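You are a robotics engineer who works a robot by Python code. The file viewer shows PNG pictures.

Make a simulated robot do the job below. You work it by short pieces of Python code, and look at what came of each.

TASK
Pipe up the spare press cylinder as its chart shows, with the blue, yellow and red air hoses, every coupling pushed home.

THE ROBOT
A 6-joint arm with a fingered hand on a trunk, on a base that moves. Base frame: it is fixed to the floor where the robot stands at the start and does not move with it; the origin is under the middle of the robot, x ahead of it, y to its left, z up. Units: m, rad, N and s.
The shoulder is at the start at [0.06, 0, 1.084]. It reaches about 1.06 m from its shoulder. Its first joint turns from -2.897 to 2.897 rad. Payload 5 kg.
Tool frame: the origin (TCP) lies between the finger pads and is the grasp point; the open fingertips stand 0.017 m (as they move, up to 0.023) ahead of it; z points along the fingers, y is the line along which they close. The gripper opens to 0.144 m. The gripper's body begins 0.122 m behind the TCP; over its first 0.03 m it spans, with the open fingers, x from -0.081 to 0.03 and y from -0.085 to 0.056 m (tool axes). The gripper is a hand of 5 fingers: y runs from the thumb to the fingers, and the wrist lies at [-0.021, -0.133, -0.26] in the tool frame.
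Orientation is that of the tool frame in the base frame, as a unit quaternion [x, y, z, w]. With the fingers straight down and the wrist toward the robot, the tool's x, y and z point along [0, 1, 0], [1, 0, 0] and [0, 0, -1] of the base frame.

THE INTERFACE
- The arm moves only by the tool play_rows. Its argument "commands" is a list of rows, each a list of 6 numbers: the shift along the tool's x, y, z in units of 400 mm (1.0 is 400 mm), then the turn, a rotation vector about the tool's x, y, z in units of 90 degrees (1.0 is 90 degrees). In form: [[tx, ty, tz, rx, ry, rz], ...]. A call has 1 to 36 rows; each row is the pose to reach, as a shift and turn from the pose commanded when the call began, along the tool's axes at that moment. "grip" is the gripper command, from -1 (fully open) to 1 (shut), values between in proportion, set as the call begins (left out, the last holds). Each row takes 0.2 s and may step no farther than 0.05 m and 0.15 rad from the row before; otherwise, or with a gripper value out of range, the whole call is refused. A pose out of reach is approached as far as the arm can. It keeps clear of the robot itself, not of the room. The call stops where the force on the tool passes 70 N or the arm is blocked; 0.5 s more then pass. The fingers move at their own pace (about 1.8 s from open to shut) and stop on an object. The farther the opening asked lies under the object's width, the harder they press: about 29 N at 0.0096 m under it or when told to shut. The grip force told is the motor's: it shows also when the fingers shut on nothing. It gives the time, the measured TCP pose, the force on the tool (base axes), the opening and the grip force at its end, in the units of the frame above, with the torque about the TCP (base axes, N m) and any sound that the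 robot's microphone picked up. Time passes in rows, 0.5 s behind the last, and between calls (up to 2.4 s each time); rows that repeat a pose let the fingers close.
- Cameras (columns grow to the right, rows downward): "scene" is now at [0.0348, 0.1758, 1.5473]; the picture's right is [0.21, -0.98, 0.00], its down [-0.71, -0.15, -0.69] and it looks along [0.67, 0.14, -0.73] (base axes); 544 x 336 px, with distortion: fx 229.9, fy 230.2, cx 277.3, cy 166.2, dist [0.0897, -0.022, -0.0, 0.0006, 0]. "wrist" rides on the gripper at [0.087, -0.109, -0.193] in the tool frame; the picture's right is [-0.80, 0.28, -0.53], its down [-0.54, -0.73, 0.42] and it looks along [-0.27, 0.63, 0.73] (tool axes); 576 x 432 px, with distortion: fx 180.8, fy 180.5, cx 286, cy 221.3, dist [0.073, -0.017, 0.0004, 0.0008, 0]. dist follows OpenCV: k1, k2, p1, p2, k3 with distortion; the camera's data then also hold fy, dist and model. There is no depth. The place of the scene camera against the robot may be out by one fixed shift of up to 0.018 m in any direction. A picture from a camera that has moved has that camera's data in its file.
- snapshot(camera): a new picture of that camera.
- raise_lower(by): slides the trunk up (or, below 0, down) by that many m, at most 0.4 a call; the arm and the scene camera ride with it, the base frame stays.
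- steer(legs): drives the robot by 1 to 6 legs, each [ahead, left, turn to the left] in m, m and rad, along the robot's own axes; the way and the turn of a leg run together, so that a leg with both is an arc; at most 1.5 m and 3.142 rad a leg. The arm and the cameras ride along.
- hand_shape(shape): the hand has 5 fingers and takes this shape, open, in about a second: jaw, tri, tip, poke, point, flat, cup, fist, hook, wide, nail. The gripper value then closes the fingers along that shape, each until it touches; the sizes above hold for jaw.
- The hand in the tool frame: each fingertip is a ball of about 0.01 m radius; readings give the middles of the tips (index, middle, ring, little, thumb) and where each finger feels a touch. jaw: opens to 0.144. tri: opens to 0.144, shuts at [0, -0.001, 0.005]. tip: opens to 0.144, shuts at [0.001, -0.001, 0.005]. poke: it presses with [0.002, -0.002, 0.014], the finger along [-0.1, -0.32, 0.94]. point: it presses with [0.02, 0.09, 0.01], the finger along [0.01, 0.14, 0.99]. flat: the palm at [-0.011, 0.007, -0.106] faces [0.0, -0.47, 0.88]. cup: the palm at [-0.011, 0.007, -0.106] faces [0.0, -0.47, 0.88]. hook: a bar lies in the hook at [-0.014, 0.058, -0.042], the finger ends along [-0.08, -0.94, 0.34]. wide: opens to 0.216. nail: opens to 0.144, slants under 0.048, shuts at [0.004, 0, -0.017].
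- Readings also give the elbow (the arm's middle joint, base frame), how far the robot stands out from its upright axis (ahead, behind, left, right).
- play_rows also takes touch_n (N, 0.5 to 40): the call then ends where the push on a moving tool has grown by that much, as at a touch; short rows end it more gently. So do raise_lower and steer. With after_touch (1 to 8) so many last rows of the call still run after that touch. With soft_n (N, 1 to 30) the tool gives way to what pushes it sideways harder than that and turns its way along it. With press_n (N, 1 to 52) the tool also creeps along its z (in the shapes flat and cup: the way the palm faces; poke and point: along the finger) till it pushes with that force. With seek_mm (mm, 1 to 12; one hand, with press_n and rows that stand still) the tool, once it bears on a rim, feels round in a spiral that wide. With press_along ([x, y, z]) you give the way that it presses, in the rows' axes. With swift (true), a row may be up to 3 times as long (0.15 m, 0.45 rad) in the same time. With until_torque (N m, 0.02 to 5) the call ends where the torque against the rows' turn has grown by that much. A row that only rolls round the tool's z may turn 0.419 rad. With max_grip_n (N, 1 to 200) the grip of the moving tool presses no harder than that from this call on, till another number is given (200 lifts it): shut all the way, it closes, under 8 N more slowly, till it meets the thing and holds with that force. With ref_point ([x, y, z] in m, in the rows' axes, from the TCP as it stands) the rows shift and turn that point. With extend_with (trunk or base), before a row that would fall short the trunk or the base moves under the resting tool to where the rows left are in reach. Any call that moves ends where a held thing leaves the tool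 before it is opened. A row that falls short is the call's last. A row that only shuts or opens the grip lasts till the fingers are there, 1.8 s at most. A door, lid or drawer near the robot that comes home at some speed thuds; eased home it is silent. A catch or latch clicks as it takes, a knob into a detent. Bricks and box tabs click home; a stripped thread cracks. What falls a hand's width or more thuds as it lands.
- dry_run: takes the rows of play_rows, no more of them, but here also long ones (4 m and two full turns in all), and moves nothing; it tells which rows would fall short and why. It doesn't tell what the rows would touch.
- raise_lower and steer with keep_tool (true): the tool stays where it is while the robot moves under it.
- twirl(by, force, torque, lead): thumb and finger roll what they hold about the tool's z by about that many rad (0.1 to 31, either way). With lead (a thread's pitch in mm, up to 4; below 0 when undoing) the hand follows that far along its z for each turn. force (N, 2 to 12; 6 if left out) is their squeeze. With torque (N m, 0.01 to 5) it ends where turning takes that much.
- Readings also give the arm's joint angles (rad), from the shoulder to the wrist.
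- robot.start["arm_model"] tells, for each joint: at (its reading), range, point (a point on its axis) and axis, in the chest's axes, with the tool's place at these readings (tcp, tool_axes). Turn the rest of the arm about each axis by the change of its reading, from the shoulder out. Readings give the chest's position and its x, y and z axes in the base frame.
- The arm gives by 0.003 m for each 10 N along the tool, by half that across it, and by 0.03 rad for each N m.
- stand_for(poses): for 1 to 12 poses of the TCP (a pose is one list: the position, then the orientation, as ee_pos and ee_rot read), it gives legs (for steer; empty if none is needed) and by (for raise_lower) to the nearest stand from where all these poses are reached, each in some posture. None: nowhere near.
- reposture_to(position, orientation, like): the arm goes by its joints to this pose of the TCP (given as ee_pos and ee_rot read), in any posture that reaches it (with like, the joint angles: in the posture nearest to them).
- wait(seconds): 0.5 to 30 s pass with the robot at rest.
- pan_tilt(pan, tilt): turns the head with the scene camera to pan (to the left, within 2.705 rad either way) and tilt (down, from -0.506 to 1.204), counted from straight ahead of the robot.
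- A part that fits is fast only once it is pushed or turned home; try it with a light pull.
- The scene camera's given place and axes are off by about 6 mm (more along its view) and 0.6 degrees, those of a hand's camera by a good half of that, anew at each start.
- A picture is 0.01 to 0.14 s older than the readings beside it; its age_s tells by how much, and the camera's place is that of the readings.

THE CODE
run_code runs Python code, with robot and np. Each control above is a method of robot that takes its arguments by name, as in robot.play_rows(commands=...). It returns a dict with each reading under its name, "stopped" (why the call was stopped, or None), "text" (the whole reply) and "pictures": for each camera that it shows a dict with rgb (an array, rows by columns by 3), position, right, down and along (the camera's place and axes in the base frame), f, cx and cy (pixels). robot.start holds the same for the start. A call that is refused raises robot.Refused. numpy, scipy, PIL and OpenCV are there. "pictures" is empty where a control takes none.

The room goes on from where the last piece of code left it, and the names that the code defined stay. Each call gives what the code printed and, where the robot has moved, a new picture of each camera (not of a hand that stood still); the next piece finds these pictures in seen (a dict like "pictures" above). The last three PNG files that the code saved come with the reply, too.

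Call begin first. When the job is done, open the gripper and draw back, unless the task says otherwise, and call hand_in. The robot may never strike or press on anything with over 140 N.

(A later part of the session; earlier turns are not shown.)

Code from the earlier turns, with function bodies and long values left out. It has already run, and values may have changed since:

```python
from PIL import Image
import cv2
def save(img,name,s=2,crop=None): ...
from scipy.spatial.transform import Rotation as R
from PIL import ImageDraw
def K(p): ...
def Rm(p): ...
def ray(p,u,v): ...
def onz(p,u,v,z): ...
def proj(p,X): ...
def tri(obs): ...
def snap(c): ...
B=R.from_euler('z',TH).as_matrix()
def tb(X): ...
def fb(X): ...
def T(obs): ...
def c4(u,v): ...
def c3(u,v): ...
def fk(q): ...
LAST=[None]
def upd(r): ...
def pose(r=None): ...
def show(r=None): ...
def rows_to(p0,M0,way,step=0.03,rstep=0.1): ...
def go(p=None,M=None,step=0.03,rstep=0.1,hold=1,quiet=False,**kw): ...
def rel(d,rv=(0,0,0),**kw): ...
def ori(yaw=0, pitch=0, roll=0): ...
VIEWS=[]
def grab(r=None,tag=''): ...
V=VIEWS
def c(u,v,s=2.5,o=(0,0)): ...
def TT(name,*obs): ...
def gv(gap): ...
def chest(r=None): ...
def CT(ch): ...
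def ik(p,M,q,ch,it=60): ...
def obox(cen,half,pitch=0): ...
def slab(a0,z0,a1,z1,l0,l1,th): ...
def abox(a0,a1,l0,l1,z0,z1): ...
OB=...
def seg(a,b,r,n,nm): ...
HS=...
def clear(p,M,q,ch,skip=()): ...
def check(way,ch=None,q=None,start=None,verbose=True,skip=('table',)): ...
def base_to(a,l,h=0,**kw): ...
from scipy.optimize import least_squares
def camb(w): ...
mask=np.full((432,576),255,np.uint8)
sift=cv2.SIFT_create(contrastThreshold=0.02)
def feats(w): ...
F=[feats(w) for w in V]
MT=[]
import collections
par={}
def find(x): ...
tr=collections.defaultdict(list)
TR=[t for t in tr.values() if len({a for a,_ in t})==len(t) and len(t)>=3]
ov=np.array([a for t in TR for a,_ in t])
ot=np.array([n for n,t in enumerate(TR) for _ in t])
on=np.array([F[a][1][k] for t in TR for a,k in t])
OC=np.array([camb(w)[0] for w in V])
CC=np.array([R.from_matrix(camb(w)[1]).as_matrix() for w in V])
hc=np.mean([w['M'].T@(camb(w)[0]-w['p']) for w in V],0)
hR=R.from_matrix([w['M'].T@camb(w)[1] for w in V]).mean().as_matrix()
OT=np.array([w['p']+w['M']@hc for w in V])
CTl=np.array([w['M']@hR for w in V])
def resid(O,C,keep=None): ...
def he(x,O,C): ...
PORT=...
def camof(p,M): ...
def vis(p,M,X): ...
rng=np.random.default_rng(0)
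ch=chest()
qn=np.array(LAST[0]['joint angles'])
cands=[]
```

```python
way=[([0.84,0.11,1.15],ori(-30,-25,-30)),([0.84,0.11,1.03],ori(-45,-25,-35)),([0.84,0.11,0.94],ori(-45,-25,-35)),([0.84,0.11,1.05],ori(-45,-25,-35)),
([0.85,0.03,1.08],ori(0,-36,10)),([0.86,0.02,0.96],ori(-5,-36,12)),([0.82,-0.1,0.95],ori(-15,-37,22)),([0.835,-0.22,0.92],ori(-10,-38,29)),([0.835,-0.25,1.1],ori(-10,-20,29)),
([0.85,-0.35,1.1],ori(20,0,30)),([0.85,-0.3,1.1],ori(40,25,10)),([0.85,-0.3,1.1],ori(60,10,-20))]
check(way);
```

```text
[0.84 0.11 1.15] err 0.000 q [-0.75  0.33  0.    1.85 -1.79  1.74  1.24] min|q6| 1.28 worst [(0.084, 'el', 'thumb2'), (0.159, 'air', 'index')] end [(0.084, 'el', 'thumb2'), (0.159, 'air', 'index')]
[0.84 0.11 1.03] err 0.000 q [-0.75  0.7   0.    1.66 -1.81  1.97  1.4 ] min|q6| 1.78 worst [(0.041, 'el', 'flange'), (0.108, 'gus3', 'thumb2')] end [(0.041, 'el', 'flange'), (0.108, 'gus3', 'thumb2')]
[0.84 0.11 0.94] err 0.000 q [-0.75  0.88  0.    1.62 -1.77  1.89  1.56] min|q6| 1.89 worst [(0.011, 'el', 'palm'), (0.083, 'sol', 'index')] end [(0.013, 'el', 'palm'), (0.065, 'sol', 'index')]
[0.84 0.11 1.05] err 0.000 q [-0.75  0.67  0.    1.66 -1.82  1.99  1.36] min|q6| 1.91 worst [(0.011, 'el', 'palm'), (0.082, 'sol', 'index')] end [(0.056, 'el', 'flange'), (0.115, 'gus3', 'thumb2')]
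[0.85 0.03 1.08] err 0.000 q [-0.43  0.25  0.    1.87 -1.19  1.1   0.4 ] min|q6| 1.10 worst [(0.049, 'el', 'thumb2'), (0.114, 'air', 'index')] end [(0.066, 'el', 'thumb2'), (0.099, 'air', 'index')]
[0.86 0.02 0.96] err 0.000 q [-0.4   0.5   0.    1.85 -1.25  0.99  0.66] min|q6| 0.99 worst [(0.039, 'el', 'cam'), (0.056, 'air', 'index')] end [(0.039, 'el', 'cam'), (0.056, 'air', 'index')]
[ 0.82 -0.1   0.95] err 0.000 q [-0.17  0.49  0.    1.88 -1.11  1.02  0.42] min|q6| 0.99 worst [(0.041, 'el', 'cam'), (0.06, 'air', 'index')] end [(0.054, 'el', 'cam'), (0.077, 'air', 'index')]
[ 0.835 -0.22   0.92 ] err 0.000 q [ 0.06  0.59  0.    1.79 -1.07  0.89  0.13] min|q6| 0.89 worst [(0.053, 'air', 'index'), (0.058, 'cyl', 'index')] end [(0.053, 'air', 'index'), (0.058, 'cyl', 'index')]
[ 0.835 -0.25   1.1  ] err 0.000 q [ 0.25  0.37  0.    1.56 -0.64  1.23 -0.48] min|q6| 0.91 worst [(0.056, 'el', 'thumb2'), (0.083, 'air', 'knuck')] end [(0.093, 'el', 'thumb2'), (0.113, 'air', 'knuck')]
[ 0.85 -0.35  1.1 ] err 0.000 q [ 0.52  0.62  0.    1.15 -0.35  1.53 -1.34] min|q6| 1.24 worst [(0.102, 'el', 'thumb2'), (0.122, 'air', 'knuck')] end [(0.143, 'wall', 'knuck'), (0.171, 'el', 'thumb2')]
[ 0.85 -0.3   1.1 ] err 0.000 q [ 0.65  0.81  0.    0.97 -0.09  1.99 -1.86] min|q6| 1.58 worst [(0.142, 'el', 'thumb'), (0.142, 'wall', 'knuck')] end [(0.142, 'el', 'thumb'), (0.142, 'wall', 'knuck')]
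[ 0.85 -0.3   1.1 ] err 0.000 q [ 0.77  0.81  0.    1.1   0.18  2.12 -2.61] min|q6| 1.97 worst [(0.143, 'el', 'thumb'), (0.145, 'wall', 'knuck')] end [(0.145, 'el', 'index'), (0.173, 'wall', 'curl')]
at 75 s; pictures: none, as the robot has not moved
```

```python
way[1]=([0.865,0.11,1.03],ori(-45,-25,-35));way[2]=([0.868,0.11,0.965],ori(-45,-25,-35));way[3]=([0.868,0.11,1.08],ori(-45,-25,-35))
way[5]=([0.865,0.02,0.97],ori(-5,-36,12))
_,res=check(way,verbose=False);print(res)
if min(r_[1] for r_ in res)>0.03:
  for p,M in way:
    r=go(p,M,hold=2,quiet=True,step=0.02,rstep=0.08)
    if r['stopped']: break
    print(grab(),pose()[0],r['joint angles'],np.round(r['wrist_force'],1))
  save(V[22],'a.png',2.5);save(V[25],'b.png',2.5);save(V[27],'c.png',2.5)
```

```text
[(np.float64(6.733482512777255e-06), 0.084), (np.float64(4.593306376540059e-06), 0.055), (np.float64(2.176530120133218e-06), 0.037), (np.float64(2.6214710739806793e-06), 0.039), (np.float64(8.822183837372731e-06), 0.064), (np.float64(2.0485077783544172e-06), 0.047), (np.float64(1.6917013494826942e-06), 0.048), (np.float64(2.943696629713083e-06), 0.053), (np.float64(4.099253689122161e-06), 0.056), (np.float64(4.001412261964584e-05), 0.102), (np.float64(5.924239524746272e-06), 0.142), (np.float64(8.004985923987406e-06), 0.143)]
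20 [0.8406 0.1089 1.1491] [-0.759, 0.333, 0.0, 1.838, -1.787, 1.733, 1.234] [ 0.5 -0.1  0.7]
21 [0.8662 0.1109 1.0306] [-0.73, 0.754, 0.0, 1.56, -1.834, 1.983, 1.346] [-0.7  0.6 -0.6]
22 [0.8659 0.1094 0.966 ] [-0.73, 0.869, 0.0, 1.548, -1.805, 1.916, 1.473] [ 0.   0.2 -0.2]
23 [0.8686 0.1097 1.0796] [-0.724, 0.667, 0.0, 1.564, -1.852, 1.998, 1.258] [0.5 0.8 0.5]
24 [0.8504 0.0294 1.0788] [-0.443, 0.262, 0.0, 1.861, -1.192, 1.105, 0.398] [ 0.7 -0.6  0. ]
25 [0.8641 0.0211 0.9712] [-0.408, 0.492, 0.0, 1.82, -1.225, 1.023, 0.611] [ 0.6  0.1 -0.7]
26 [ 0.8204 -0.1007  0.9502] [-0.18, 0.487, 0.0, 1.869, -1.108, 1.03, 0.412] [ 0.2 -0.4 -0.2]
27 [ 0.8336 -0.2202  0.9193] [0.049, 0.593, 0.0, 1.784, -1.075, 0.899, 0.136] [ 0.6 -0.7 -0.2]
28 [ 0.8338 -0.249   1.103 ] [0.241, 0.358, 0.0, 1.562, -0.644, 1.234, -0.468] [ 0.3  0.8 -0.2]
29 [ 0.8526 -0.3515  1.0969] [0.511, 0.63, 0.0, 1.145, -0.353, 1.534, -1.333] [-0.4  1.4 -0.1]
30 [ 0.8473 -0.2998  1.1012] [0.634, 0.784, 0.0, 0.995, -0.087, 1.972, -1.85] [ 0.6  0.2 -0.3]
31 [ 0.852  -0.2996  1.1002] [0.756, 0.798, 0.0, 1.115, 0.195, 2.096, -2.597] [ 0.2 -0.8 -0.7]
at 102 s; pictures: scene, wrist, a.png, b.png, c.png
```

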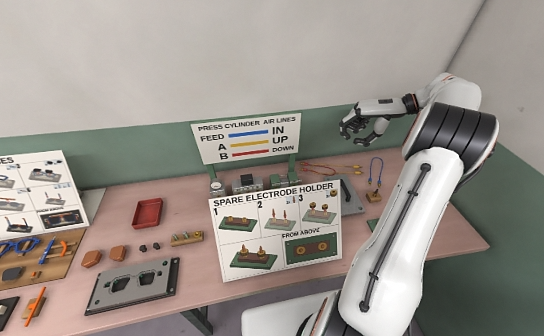

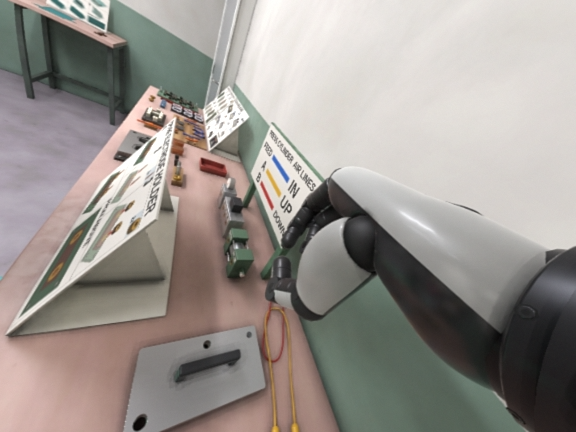

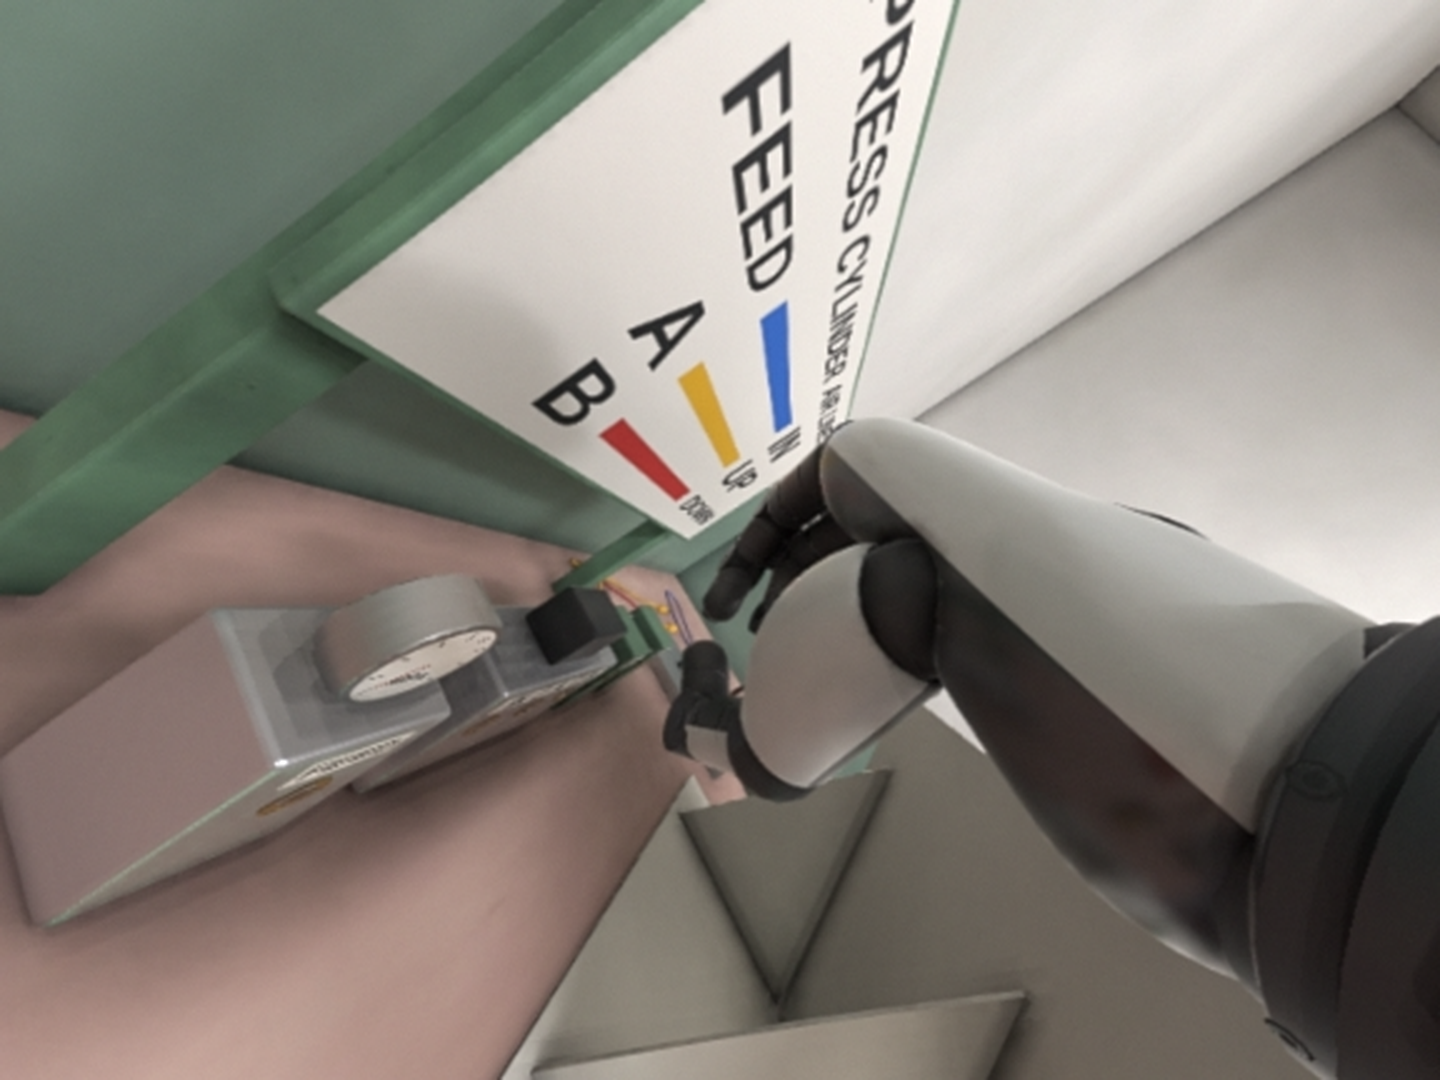

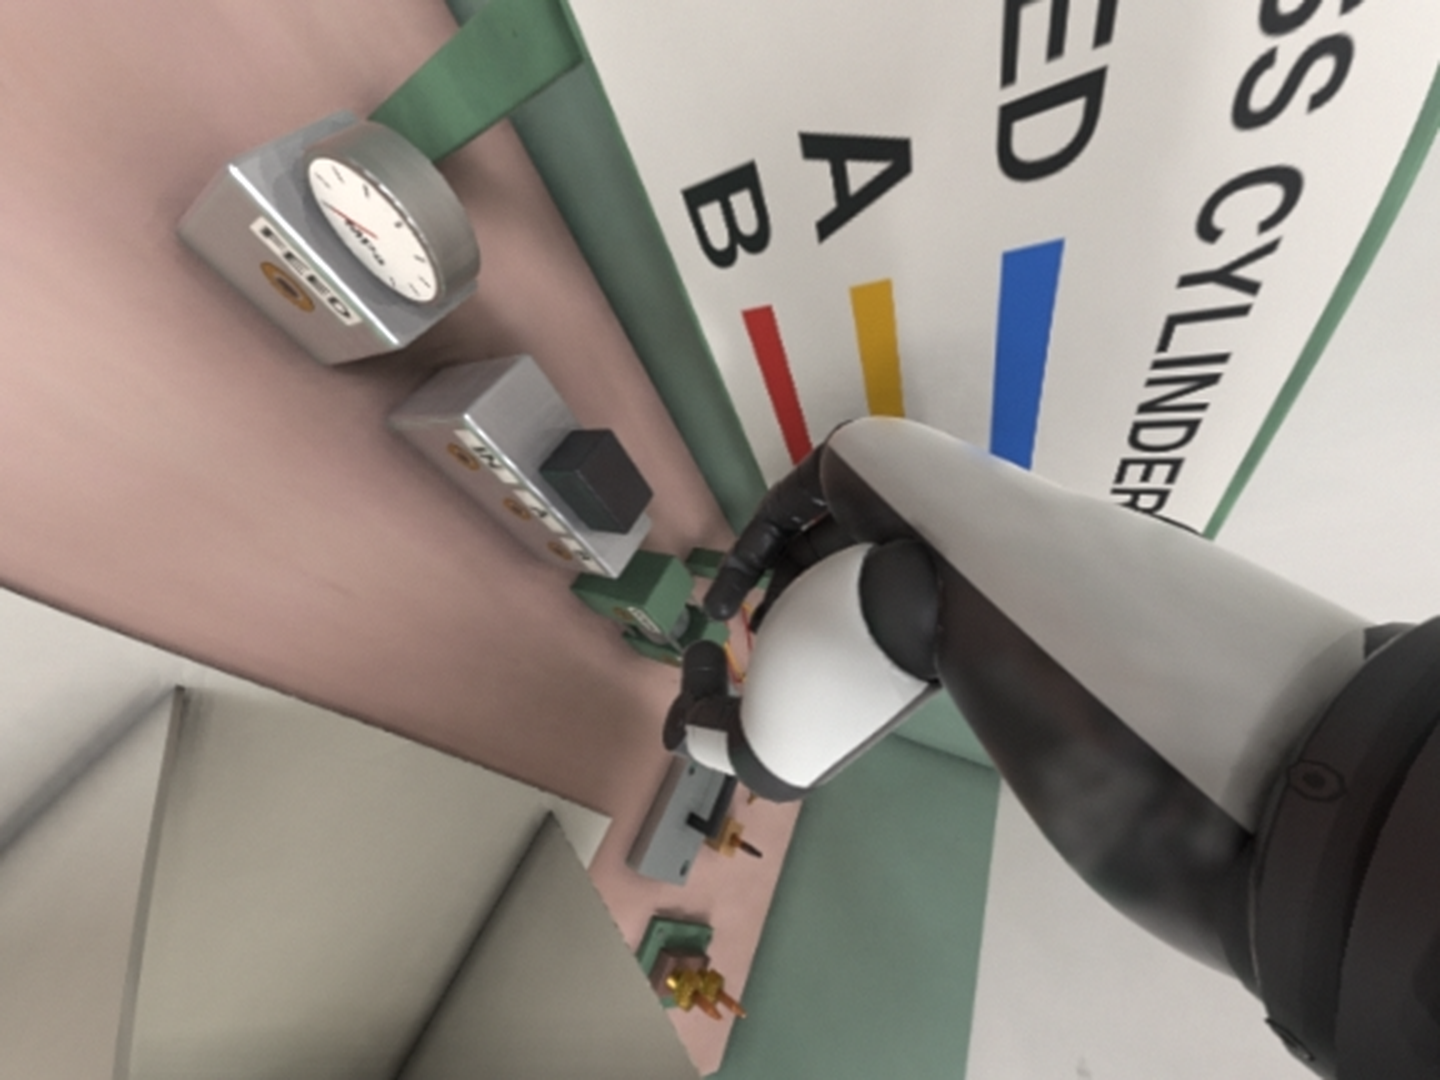

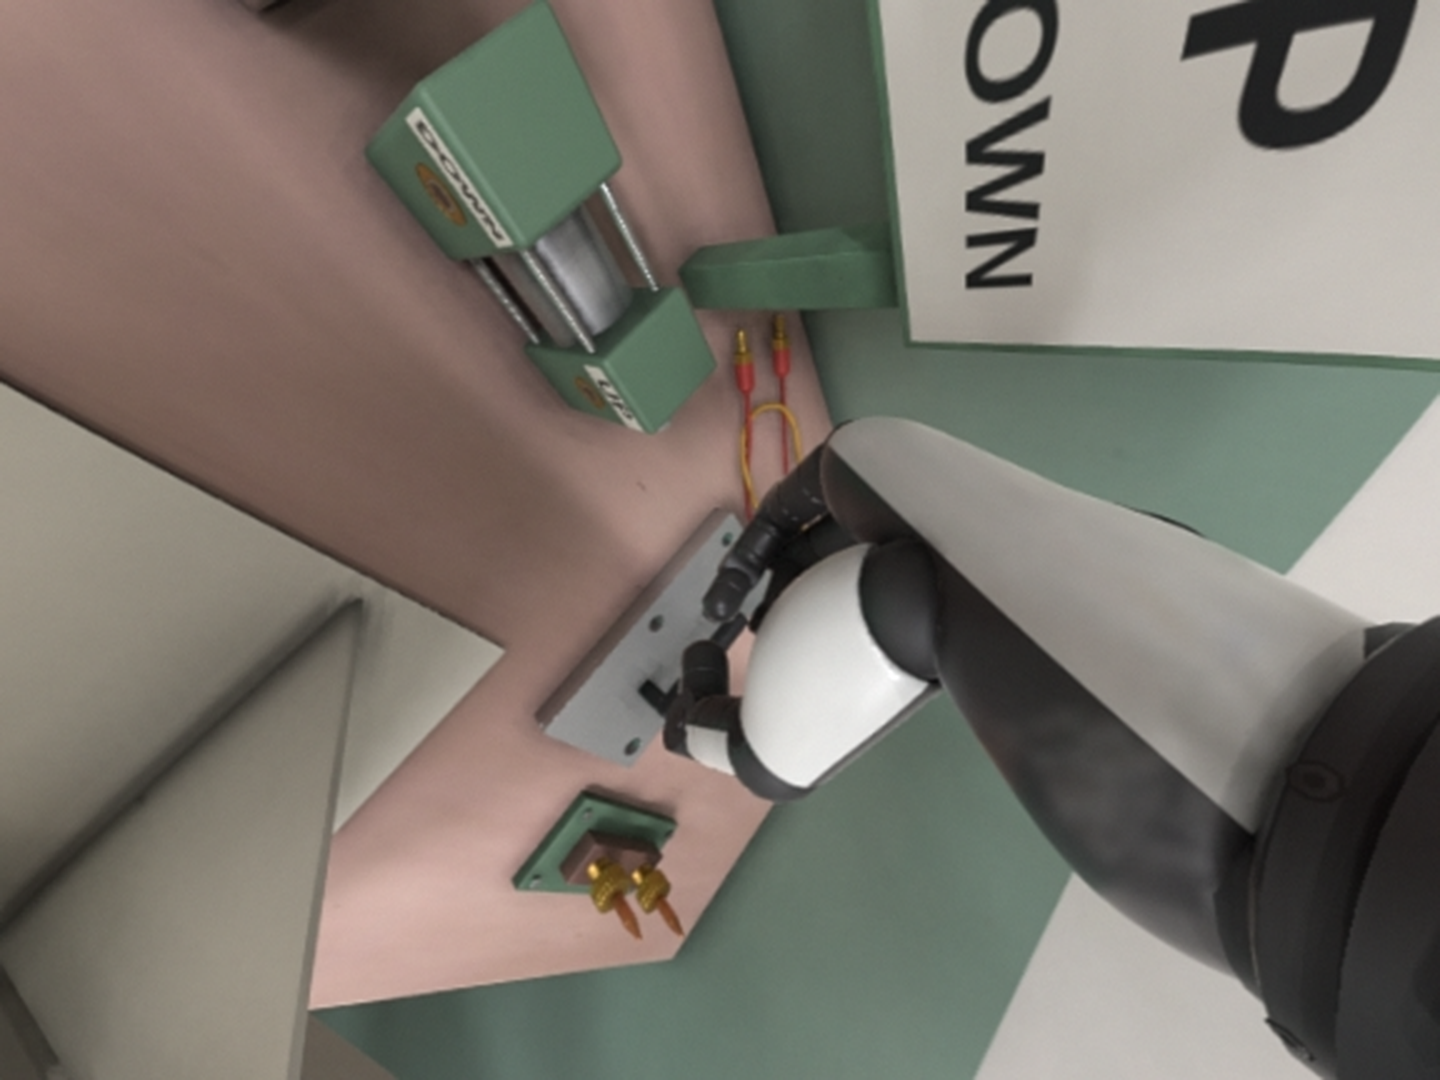

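```python
F=F+[feats(w) for w in V[len(F):]]
def matchall(pairs):
  out=[]
  for i,j in pairs:
    oi,Ci=camb(V[i]);oj,Cj=camb(V[j])
    di=F[i][1]@Ci.T;dj=F[j][1]@Cj.T;di/=np.linalg.norm(di,axis=1)[:,None];dj/=np.linalg.norm(dj,axis=1)[:,None]
    S=F[i][2]@F[j][2].T;a=S.argmax(1);b_=S.argmax(0);S2=np.sort(S,1)[:,-2];bl=oj-oi
    for k in range(len(a)):
        m=a[k]
        if b_[m]!=k or np.sqrt(2-2*S[k,m])>0.82*np.sqrt(2-2*S2[k]): continue
        A=np.c_[di[k],-dj[m]];t=np.linalg.lstsq(A,bl,rcond=None)[0]
        if t.min()<0.08 or t.max()>1.3: continue
        if np.linalg.norm(A@t-bl)/t.mean()<0.025: out.append((i,k,j,m))
  return out
MT+=matchall([(i,j) for j in range(20,len(V)) for i in range(j)])
par={}
for i,k,j,m in MT: par[find((i,k))]=find((j,m))
tr=collections.defaultdict(list)
for x in list(par): tr[find(x)].append(x)
TR=[]
for t in tr.values():
    cnt=collections.Counter(a for a,_ in t);t=[x for x in t if cnt[x[0]]==1]
    if len(t)>=3 or (len(t)==2 and max(a for a,_ in t)>=20): TR.append(t)
ov=np.array([a for t in TR for a,_ in t]);ot=np.array([n for n,t in enumerate(TR) for _ in t]);on=np.array([F[a][1][k] for t in TR for a,k in t])
NV=len(V);print(len(TR),np.bincount(ov))
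OC=np.array([camb(w)[0] for w in V]);CC=np.array([R.from_matrix(camb(w)[1]).as_matrix() for w in V])
hc=np.mean([w['M'].T@(camb(w)[0]-w['p']) for w in V],0);hR=R.from_matrix([w['M'].T@camb(w)[1] for w in V]).mean().as_matrix()
OT=np.array([w['p']+w['M']@hc for w in V]);CTl=np.array([w['M']@hR for w in V])
for nm,O,C in [('tool',OT,CTl),('cam',OC,CC)]:
    keep=np.ones(len(ov),bool)
    for it,thr in enumerate([3,1.5,1.2]):
        s=least_squares(lambda x:resid(*he(x,O,C),keep)[0].ravel(),np.zeros(6),loss='soft_l1',f_scale=0.3,x_scale=1e-3)
        e,X=resid(*he(s.x,O,C));en=np.linalg.norm(e,axis=1);bad=np.zeros(len(TR),bool);np.logical_or.at(bad,ot,en>thr);keep=~bad[ot]
    print(nm,s.x,np.median(en),keep.mean())
HEc=s.x
def full(x):
    O,C=he(x[:6],OC,CC);d=x[6:].reshape(-1,6)
    return O+d[:,:3],C@R.from_rotvec(d[:,3:]).as_matrix()
def ff(x):
    d=x[6:].reshape(-1,6)
    return np.r_[resid(*full(x),keep)[0].ravel(),(d[:,:3]/0.0007*0.3).ravel(),(d[:,3:]/0.002*0.3).ravel(),x[:3]/0.003*0.3]
x=np.r_[HEc,np.zeros(6*NV)]
for thr in (1.2,0.9):
    s=least_squares(ff,x,loss='soft_l1',f_scale=0.4,x_scale=1e-3,max_nfev=12);x=s.x
    e,X=resid(*full(x));en=np.linalg.norm(e,axis=1);bad=np.zeros(len(TR),bool);np.logical_or.at(bad,ot,en>thr);keep=~bad[ot]
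    print(x[:6],np.median(en),keep.mean(),x[6:].reshape(-1,6).std(0))
Of,Cf=full(x);XB=x
dT=np.array([V[i]['M'].T@(Of[i]-V[i]['p']) for i in range(NV)]);print('cam in tool',dT.mean(0),dT.std(0))
```

```text
2288 [431 414 449 236 174  92  92 117 196 243 331 369 322 336 285 292 249 232 252 134 256 265 170 278 237 184 147 101 181 217 368 322]
tool [ 0.0059  0.0013 -0.0018 -0.0047  0.0004  0.0022] 0.4985908185581143 0.635725037631711
cam [ 0.0044  0.0025 -0.0003 -0.0056  0.0022  0.0057] 0.50917870821001 0.6187907676869042
[ 0.0052  0.0019  0.     -0.0053  0.0004  0.004 ] 0.3048570623941399 0.6833918715504265 [0.0005 0.0006 0.0006 0.0009 0.0015 0.0012]
[ 0.0052  0.0016  0.0001 -0.0054  0.0003  0.0034] 0.30114504866142355 0.6353487205218263 [0.0006 0.0007 0.0007 0.001  0.0017 0.0013]
cam in tool [ 0.0827 -0.1088 -0.1941] [0.0008 0.0009 0.001 ]
at 102 s; pictures: none, as the robot has not moved
```

```python
HC=dT.mean(0);HR=R.from_matrix([V[i]['M'].T@Cf[i] for i in range(NV)]).mean().as_matrix()
KK=K(V[0]);DD=np.array(V[0]['dist'])
def setcam(w,i=None):
    if i is not None and i<NV: w['o'],w['C']=Of[i],Cf[i]
    else:
        o,C=camb(w);C=R.from_matrix(C).as_matrix();o1,C1=o+C@XB[:3],C@R.from_rotvec(XB[3:6]).as_matrix()
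        w['o']=(o1+w['p']+w['M']@HC)/2;w['C']=R.from_matrix([C1,w['M']@HR]).mean().as_matrix()
for i,w in enumerate(V): setcam(w,i)
TOOL={'o':HC,'C':HR}
def pj(w,X):
    X=np.asarray(X,float);cc=(X-w['o'])@w['C'];x=cc[...,0]/cc[...,2];y=cc[...,1]/cc[...,2];r2=x*x+y*y
    k1,k2,p1,p2,_=DD;f=1+k1*r2+k2*r2*r2
    u=KK[0,0]*(x*f+2*p1*x*y+p2*(r2+2*x*x))+KK[0,2];v=KK[1,1]*(y*f+p1*(r2+2*y*y)+2*p2*x*y)+KK[1,2]
    bad=(cc[...,2]<=0)|(r2>4.5)
    return np.stack([np.where(bad,-99,u),np.where(bad,-99,v)],-1)
def ry(w,u,v):
    n=cv2.undistortPointsIter(np.array([[[u,v]]],float),KK,DD,None,None,(3,100,1e-9))[0,0]
    d=w['C']@np.array([n[0],n[1],1.]);return d/np.linalg.norm(d)
def hit(w,u,v,val,ax=2):
    d=ry(w,u,v);return w['o']+d*(val-w['o'][ax])/d[ax]
def tri2(obs):
    A=np.zeros((3,3));b=np.zeros(3);rs=[]
    for w,u,v in obs:
        d=ry(w,u,v);M=np.eye(3)-np.outer(d,d);A+=M;b+=M@w['o'];rs.append((w['o'],M))
    X=np.linalg.solve(A,b);return X,np.array([np.linalg.norm(M@(X-o)) for o,M in rs])
def rect(w,org,ex,ey,W,H,res,img=None):
    gx,gy=np.meshgrid(np.arange(W),np.arange(H));X=np.array(org)+gx[...,None]*res*np.array(ex)+gy[...,None]*res*np.array(ey)
    uv=pj(w,X).astype(np.float32);return cv2.remap(w['rgb'] if img is None else img,uv[...,0],uv[...,1],cv2.INTER_CUBIC)
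def top(w,a0,a1,l0,l1,z,res=0.0005,grid=0.02):
    im=rect(w,[a1,l1,z],[0,-1,0],[-1,0,0],int((l1-l0)/res),int((a1-a0)/res),res);im=Image.fromarray(im);d=ImageDraw.Draw(im,'RGBA')
    if grid:
        for a in np.arange(np.ceil(a0/grid-1e-6),a1/grid)*grid:
            y=(a1-a)/res;d.line([(0,y),(im.width,y)],fill=(0,255,255,60));d.text((2,y+1),'%.2f'%a,fill=(255,255,255))
        for l in np.arange(np.ceil(l0/grid-1e-6),l1/grid)*grid:
            x=(l1-l)/res;d.line([(x,0),(x,im.height)],fill=(0,255,255,60));d.text((x+2,2),'%.2f'%l,fill=(255,255,255))
    return np.array(im)
def grab(r=None,tag=''):
    r=r or LAST[0]
    w=r['pictures'].get('wrist') if r.get('pictures') else None
    if w is None: w=snap('wrist')
    w=dict(w);w['p'],w['M']=pose(r);w['tag']=tag;w['tips']=np.array(r['fingertips']);setcam(w);VIEWS.append(w);return len(VIEWS)-1
def zoom(w,cen,half=50,s=8,marks=(),circ=()):
    x0,y0=int(cen[0]-half),int(cen[1]-half)
    Mx=np.array([[1/s,0,x0+0.5/s-0.5],[0,1/s,y0+0.5/s-0.5]])
    im=Image.fromarray(cv2.warpAffine(w['rgb'],Mx,(2*half*s,2*half*s),flags=cv2.INTER_CUBIC|cv2.WARP_INVERSE_MAP));d=ImageDraw.Draw(im)
    f=lambda uv:((uv[0]-x0+.5)*s-.5,(uv[1]-y0+.5)*s-.5)
    for uv in marks:
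        x,y=f(uv);d.line([(x-5,y),(x+5,y)],fill=(0,255,0));d.line([(x,y-5),(x,y+5)],fill=(0,255,0))
    for pl in circ: d.line([f(uv) for uv in pl],fill=(255,0,255))
    d.text((2,2),'%d,%d x%d'%(x0,y0,s),fill=(255,255,0))
    return np.array(im)
def ball(w,X,r_):
    d=np.array(X)-w['o'];d/=np.linalg.norm(d);e1=np.cross(d,[0.3,0.5,1]);e1/=np.linalg.norm(e1);e2=np.cross(d,e1);t=np.linspace(0,2*np.pi,40)
    return pj(w,np.array(X)+r_*(np.cos(t)[:,None]*e1+np.sin(t)[:,None]*e2))
tips=[[0.004,0.0171,-0.0165],[0.003,-0.0176,-0.018]]
save(zoom(V[5],(284,255),30,14,pj(TOOL,tips),[ball(TOOL,t,0.01) for t in tips]),'a.png',1)
ims=[]
for i in [0,10,12,14,15,22,25,26,27]:
    im=rect(V[i],[0.894,0.28,0.885],[0,-1,0],[0,0,-1],1500,170+60,0.0003).copy();cv2.putText(im,str(i),(5,25),0,0.8,(255,255,0),2);ims.append(im[30:200])
save(np.vstack(ims),'b.png',1)
```

```text
at 102 s; pictures: a.png, b.png
```

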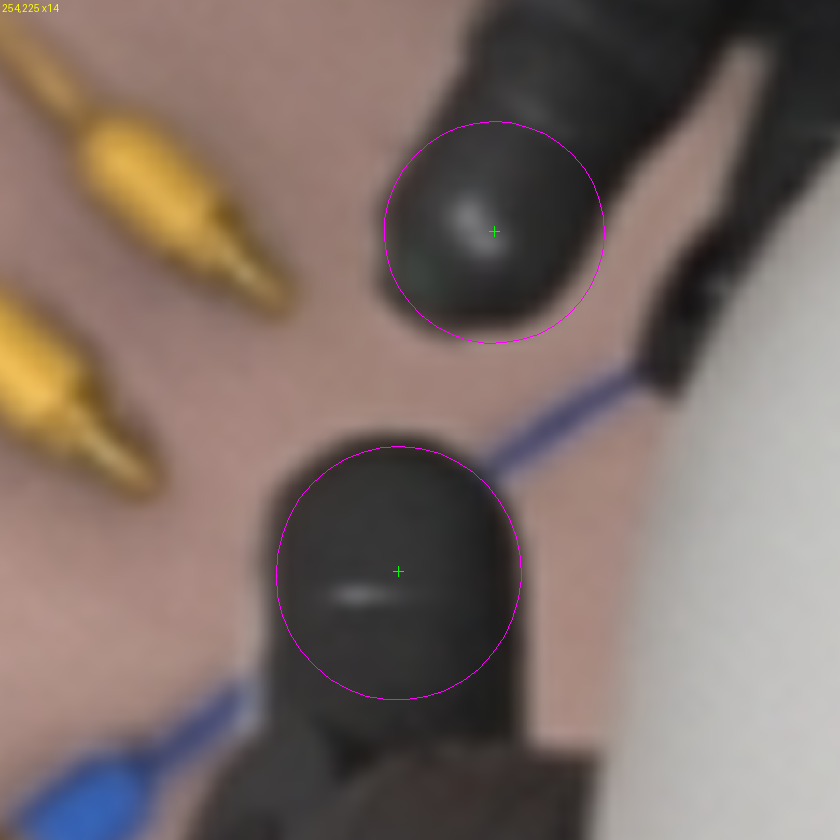

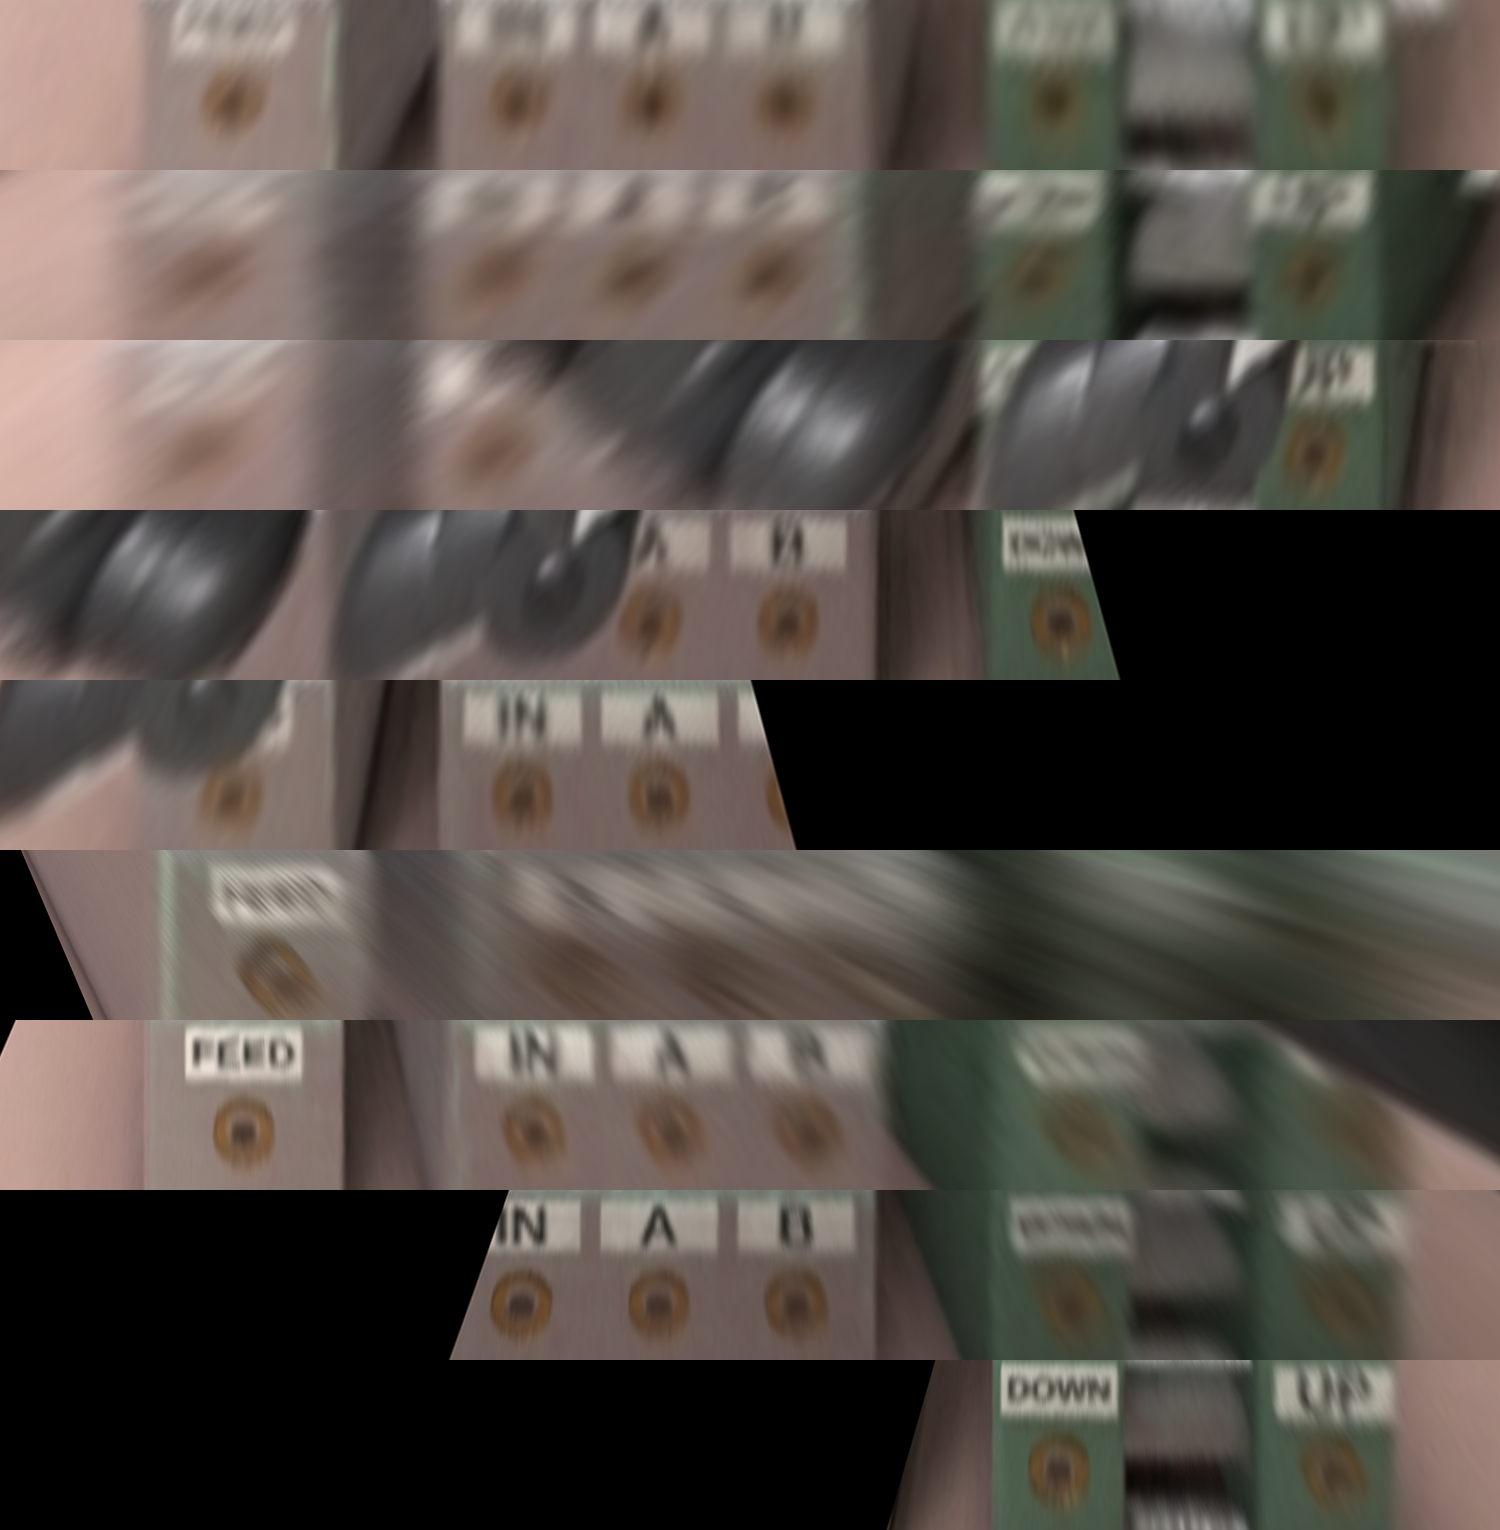

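```python
pk={0:dict(FEED=(234,103),IN=(518,103),A=(652,103),B=(785,103),DOWN=(1055,102),UP=(1321,102)),
10:dict(FEED=(203,275),IN=(496,275),A=(633,273),B=(769,273),DOWN=(1036,276),UP=(1310,276)),
12:dict(FEED=(202,450),IN=(494,450),UP=(1313,456)),14:dict(A=(650,622),B=(788,623),DOWN=(1061,622)),15:dict(FEED=(230,797),IN=(522,797),A=(659,797)),22:dict(FEED=(277,975)),
25:dict(FEED=(243,1132),IN=(533,1132),A=(671,1132),B=(808,1132),DOWN=(1076,1135)),26:dict(IN=(521,1305),A=(658,1305),B=(796,1305),DOWN=(1069,1305),UP=(1345,1305)),27:dict(DOWN=(1058,1471),UP=(1334,1473))}
for k in PORT:
    obs=[(V[i],*pj(V[i],[0.894,0.28-d[k][0]*0.0003,0.885-(30+d[k][1]%170)*0.0003])) for i,d in pk.items() if k in d]
    X,e=tri2(obs);PORT[k]=X;print(k,X,(e*1000).round(1))
def TT(name,*obs):
    X,e=tri2([(V[i],*c(u,v)) for i,u,v in obs]);print(name,X,(e*1000).round(1));return X
TT('leg foot',(3,421,480),(4,344,421),(5,299,354))
TT('el base corner',(3,318,681),(4,145,706),(10,459,666),(27,504,651))
TT('stain',(5,263,501),(10,641,654),(27,642,485),(4,320,539))
TT('plate FL top',(5,48,860),(10,386,767),(27,543,731))
TT('plate BR top',(5,567,590),(10,722,890))
TT('handle front',(5,312,762),(10,508,855))
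TT('peg top',(5,567,840),(4,548,788),(25,760,854))
TT('el TR',(2,714,895),(3,200,632),(10,384,388))
TT('red1 tip',(5,370,364),(27,742,329))
TT('red2 tip',(5,424,357),(27,779,316))
TT('yel1 tip',(5,662,649),(10,738,1072))
TT('yel2 tip',(5,686,615),(10,786,1061))
TT('air BL',(22,318,313),(10,735,210))
TT('air TR',(10,1152,312),(1,712,405),(3,449,222))
save(top(V[4],0.74,1.14,-0.66,-0.1,0.797,0.0004),'a.png',1)
save(top(V[9],0.74,1.14,-0.66,-0.1,0.797,0.0004),'b.png',1)
```

```text
FEED [0.8905 0.2073 0.8515] [1.  0.3 0.4 0.8 0.8 0.2]
IN [0.8906 0.1228 0.8508] [0.5 0.1 0.5 0.5 0.3 0.3]
A [0.8907 0.0829 0.8506] [0.4 0.3 0.2 0.5 0.2 0.1]
B [0.8908 0.043  0.8506] [0.1 0.2 0.4 0.2 0.1]
DOWN [ 0.8913 -0.0365  0.8494] [0.5 1.  0.7 1.  0.1 0.8]
UP [ 0.891  -0.1163  0.8501] [0.3 0.2 0.7 0.2 0.7]
leg foot [ 1.0049 -0.1415  0.7937] [0.1 0.2 0.1]
el base corner [ 0.7579 -0.2161  0.8021] [1.1 0.9 2.  0.3]
stain [ 0.8965 -0.2078  0.7996] [0.3 1.8 0.9 1.5]
plate FL top [ 0.7279 -0.2741  0.8172] [0.5 0.6 0.1]
plate BR top [ 0.9362 -0.3845  0.8157] [0.6 0.6]
handle front [ 0.7852 -0.329   0.8502] [1.2 1.2]
peg top [ 0.7913 -0.4502  0.8661] [1.1 1.2 1.7]
el TR [ 0.7184 -0.2162  1.0655] [1.1 1.7 1.8]
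red1 tip [ 1.0223 -0.1774  0.8061] [0.2 0.2]
red2 tip [ 1.0585 -0.1928  0.805 ] [0.4 0.4]
yel1 tip [ 0.9359 -0.4761  0.8081] [0.2 0.2]
yel2 tip [ 0.9778 -0.4865  0.8039] [1. 1.]
air BL [0.9848 0.2464 0.9556] [0.5 0.5]
air TR [ 0.9853 -0.1534  1.1546] [0.6 1.  1.2]
at 102 s; pictures: a.png, b.png
```

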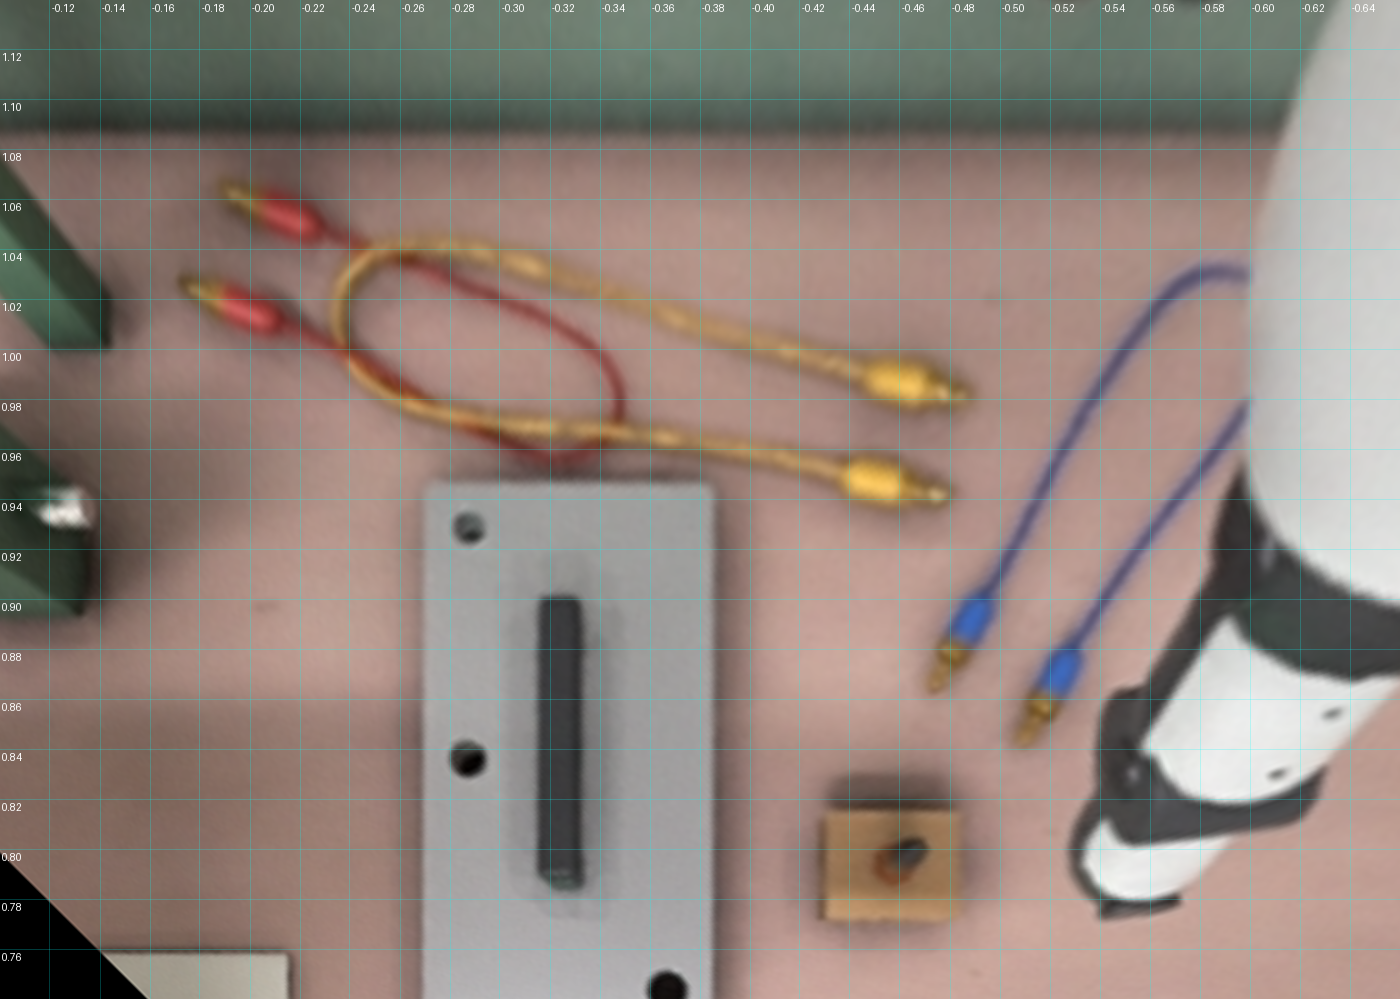

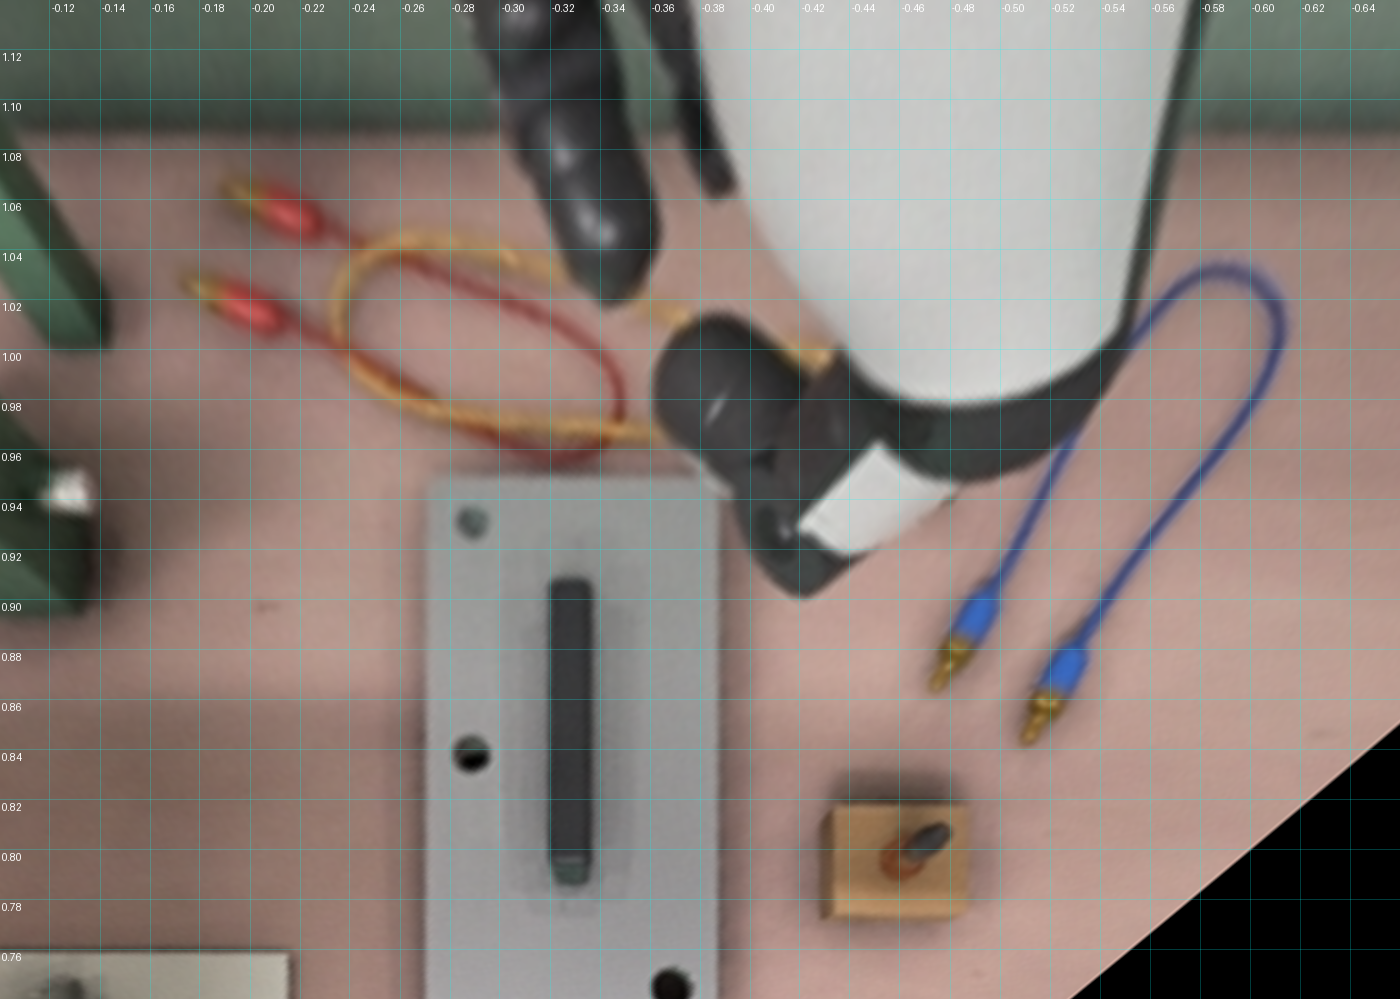

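```python
OB={'el':slab(0.572,0.806,0.722,1.066,-0.218,0.205,0.008),'air':abox(0.985,1.005,-0.158,0.25,0.952,1.16),
 'legR':abox(0.997,1.015,-0.143,-0.122,0.79,0.96),'legL':abox(0.997,1.015,0.212,0.235,0.79,0.96),'reg':abox(0.891,0.945,0.177,0.238,0.79,0.881),'gauge':abox(0.905,0.93,0.183,0.232,0.87,0.93),
 'valve':abox(0.891,0.945,0.018,0.148,0.79,0.881),'sol':abox(0.903,0.935,0.055,0.11,0.87,0.908),'cyl':abox(0.891,0.945,-0.137,-0.016,0.79,0.881),'rod':abox(0.908,0.925,-0.165,-0.13,0.83,0.86),
 'wall':abox(1.085,1.3,-1,1,0,2),'rwall':abox(-1,1.3,-1,-0.775,0,2),'plate':abox(0.727,0.938,-0.386,-0.273,0.79,0.817),'handle':abox(0.782,0.89,-0.337,-0.32,0.8,0.852),
 'pegb':abox(0.77,0.812,-0.477,-0.425,0.79,0.822),'peg':abox(0.785,0.797,-0.456,-0.444,0.79,0.868),'holder':abox(0.6,0.69,-0.52,-0.35,0.79,0.88),'table':abox(0.54,1.11,-0.77,2,0.76,0.80),
 'gus':slab(0.742,0.80,0.68,0.99,-0.14,0.135,0.004)}
def overlay(s,r,sc=4,crop=None):
    p,M=pose(r);q=np.array(r['joint angles']);Tt,pts,axs=fk(q);C=CT(chest(r));w=lambda X:C[:3,:3]@X+C[:3,3]
    sp=[(p+M@x,r_,n) for x,r_,n in HS]+[(w(pts[5]),0.075,'wrist')]+seg(w(pts[5]),w(pts[4]),0.065,4,'fore')
    im=Image.fromarray(s['rgb']).resize((544*sc,336*sc),Image.LANCZOS);d=ImageDraw.Draw(im,'RGBA')
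    for X,r_,n in sp:
        X=fb(X);dd=X-s['position'];dd/=np.linalg.norm(dd);e1=np.cross(dd,[0.3,0.5,1]);e1/=np.linalg.norm(e1);e2=np.cross(dd,e1);t=np.linspace(0,2*np.pi,30)
        uv=proj(s,X+r_*(np.cos(t)[:,None]*e1+np.sin(t)[:,None]*e2));d.line([tuple((x+.5)*sc) for x in uv],fill=(0,255,0,110))
    return im.crop([x*sc for x in crop]) if crop else im
way=[([0.8,-0.1,1.2],ori(0)),([0.72,0.15,1.22],ori(-45)),([0.70,0.15,1.22],ori(-90))]
check(way)
for p,M in way: r=go(p,M,quiet=True)
robot.pan_tilt(pan=0.1,tilt=0.6);s=snap('scene');overlay(s,r,4,(90,0,450,300)).save('a.png');save(s,'b.png',4,(90,0,450,300));show()
```

```text
[ 0.8 -0.1  1.2] err 0.000 q [ 0.22 -0.22  0.    2.05 -0.01  0.8  -0.54] min|q6| 0.80 worst [(0.097, 'el', 'thumb2'), (0.121, 'air', 'index')] end [(0.137, 'el', 'thumb'), (0.151, 'air', 'index')]
[0.72 0.15 1.22] err 0.000 q [-0.73 -0.12  0.    1.9  -1.15  1.64  1.17] min|q6| 0.79 worst [(0.135, 'el', 'thumb'), (0.175, 'air', 'index')] end [(0.146, 'el', 'thumb'), (0.225, 'gus', 'thumb')]
[0.7  0.15 1.22] err 0.000 q [-0.72  0.13  0.    1.63 -1.31  2.28  1.45] min|q6| 1.71 worst [(0.145, 'el', 'index'), (0.226, 'gus', 'thumb')] end [(0.146, 'el', 'index'), (0.223, 'gus', 'index')]
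t 111.0 p [0.7012 0.1522 1.2207] x [1.    0.001 0.002] y [ 0.001 -1.     0.001] F [-0.2  0.6  0.1] Tq [-0.01 -0.01  0.02] gap 0.0131 0.0 q [-0.73  0.14  0.    1.62 -1.32  2.3   1.45]
at 112 s; pictures: scene, wrist, a.png, b.png
```

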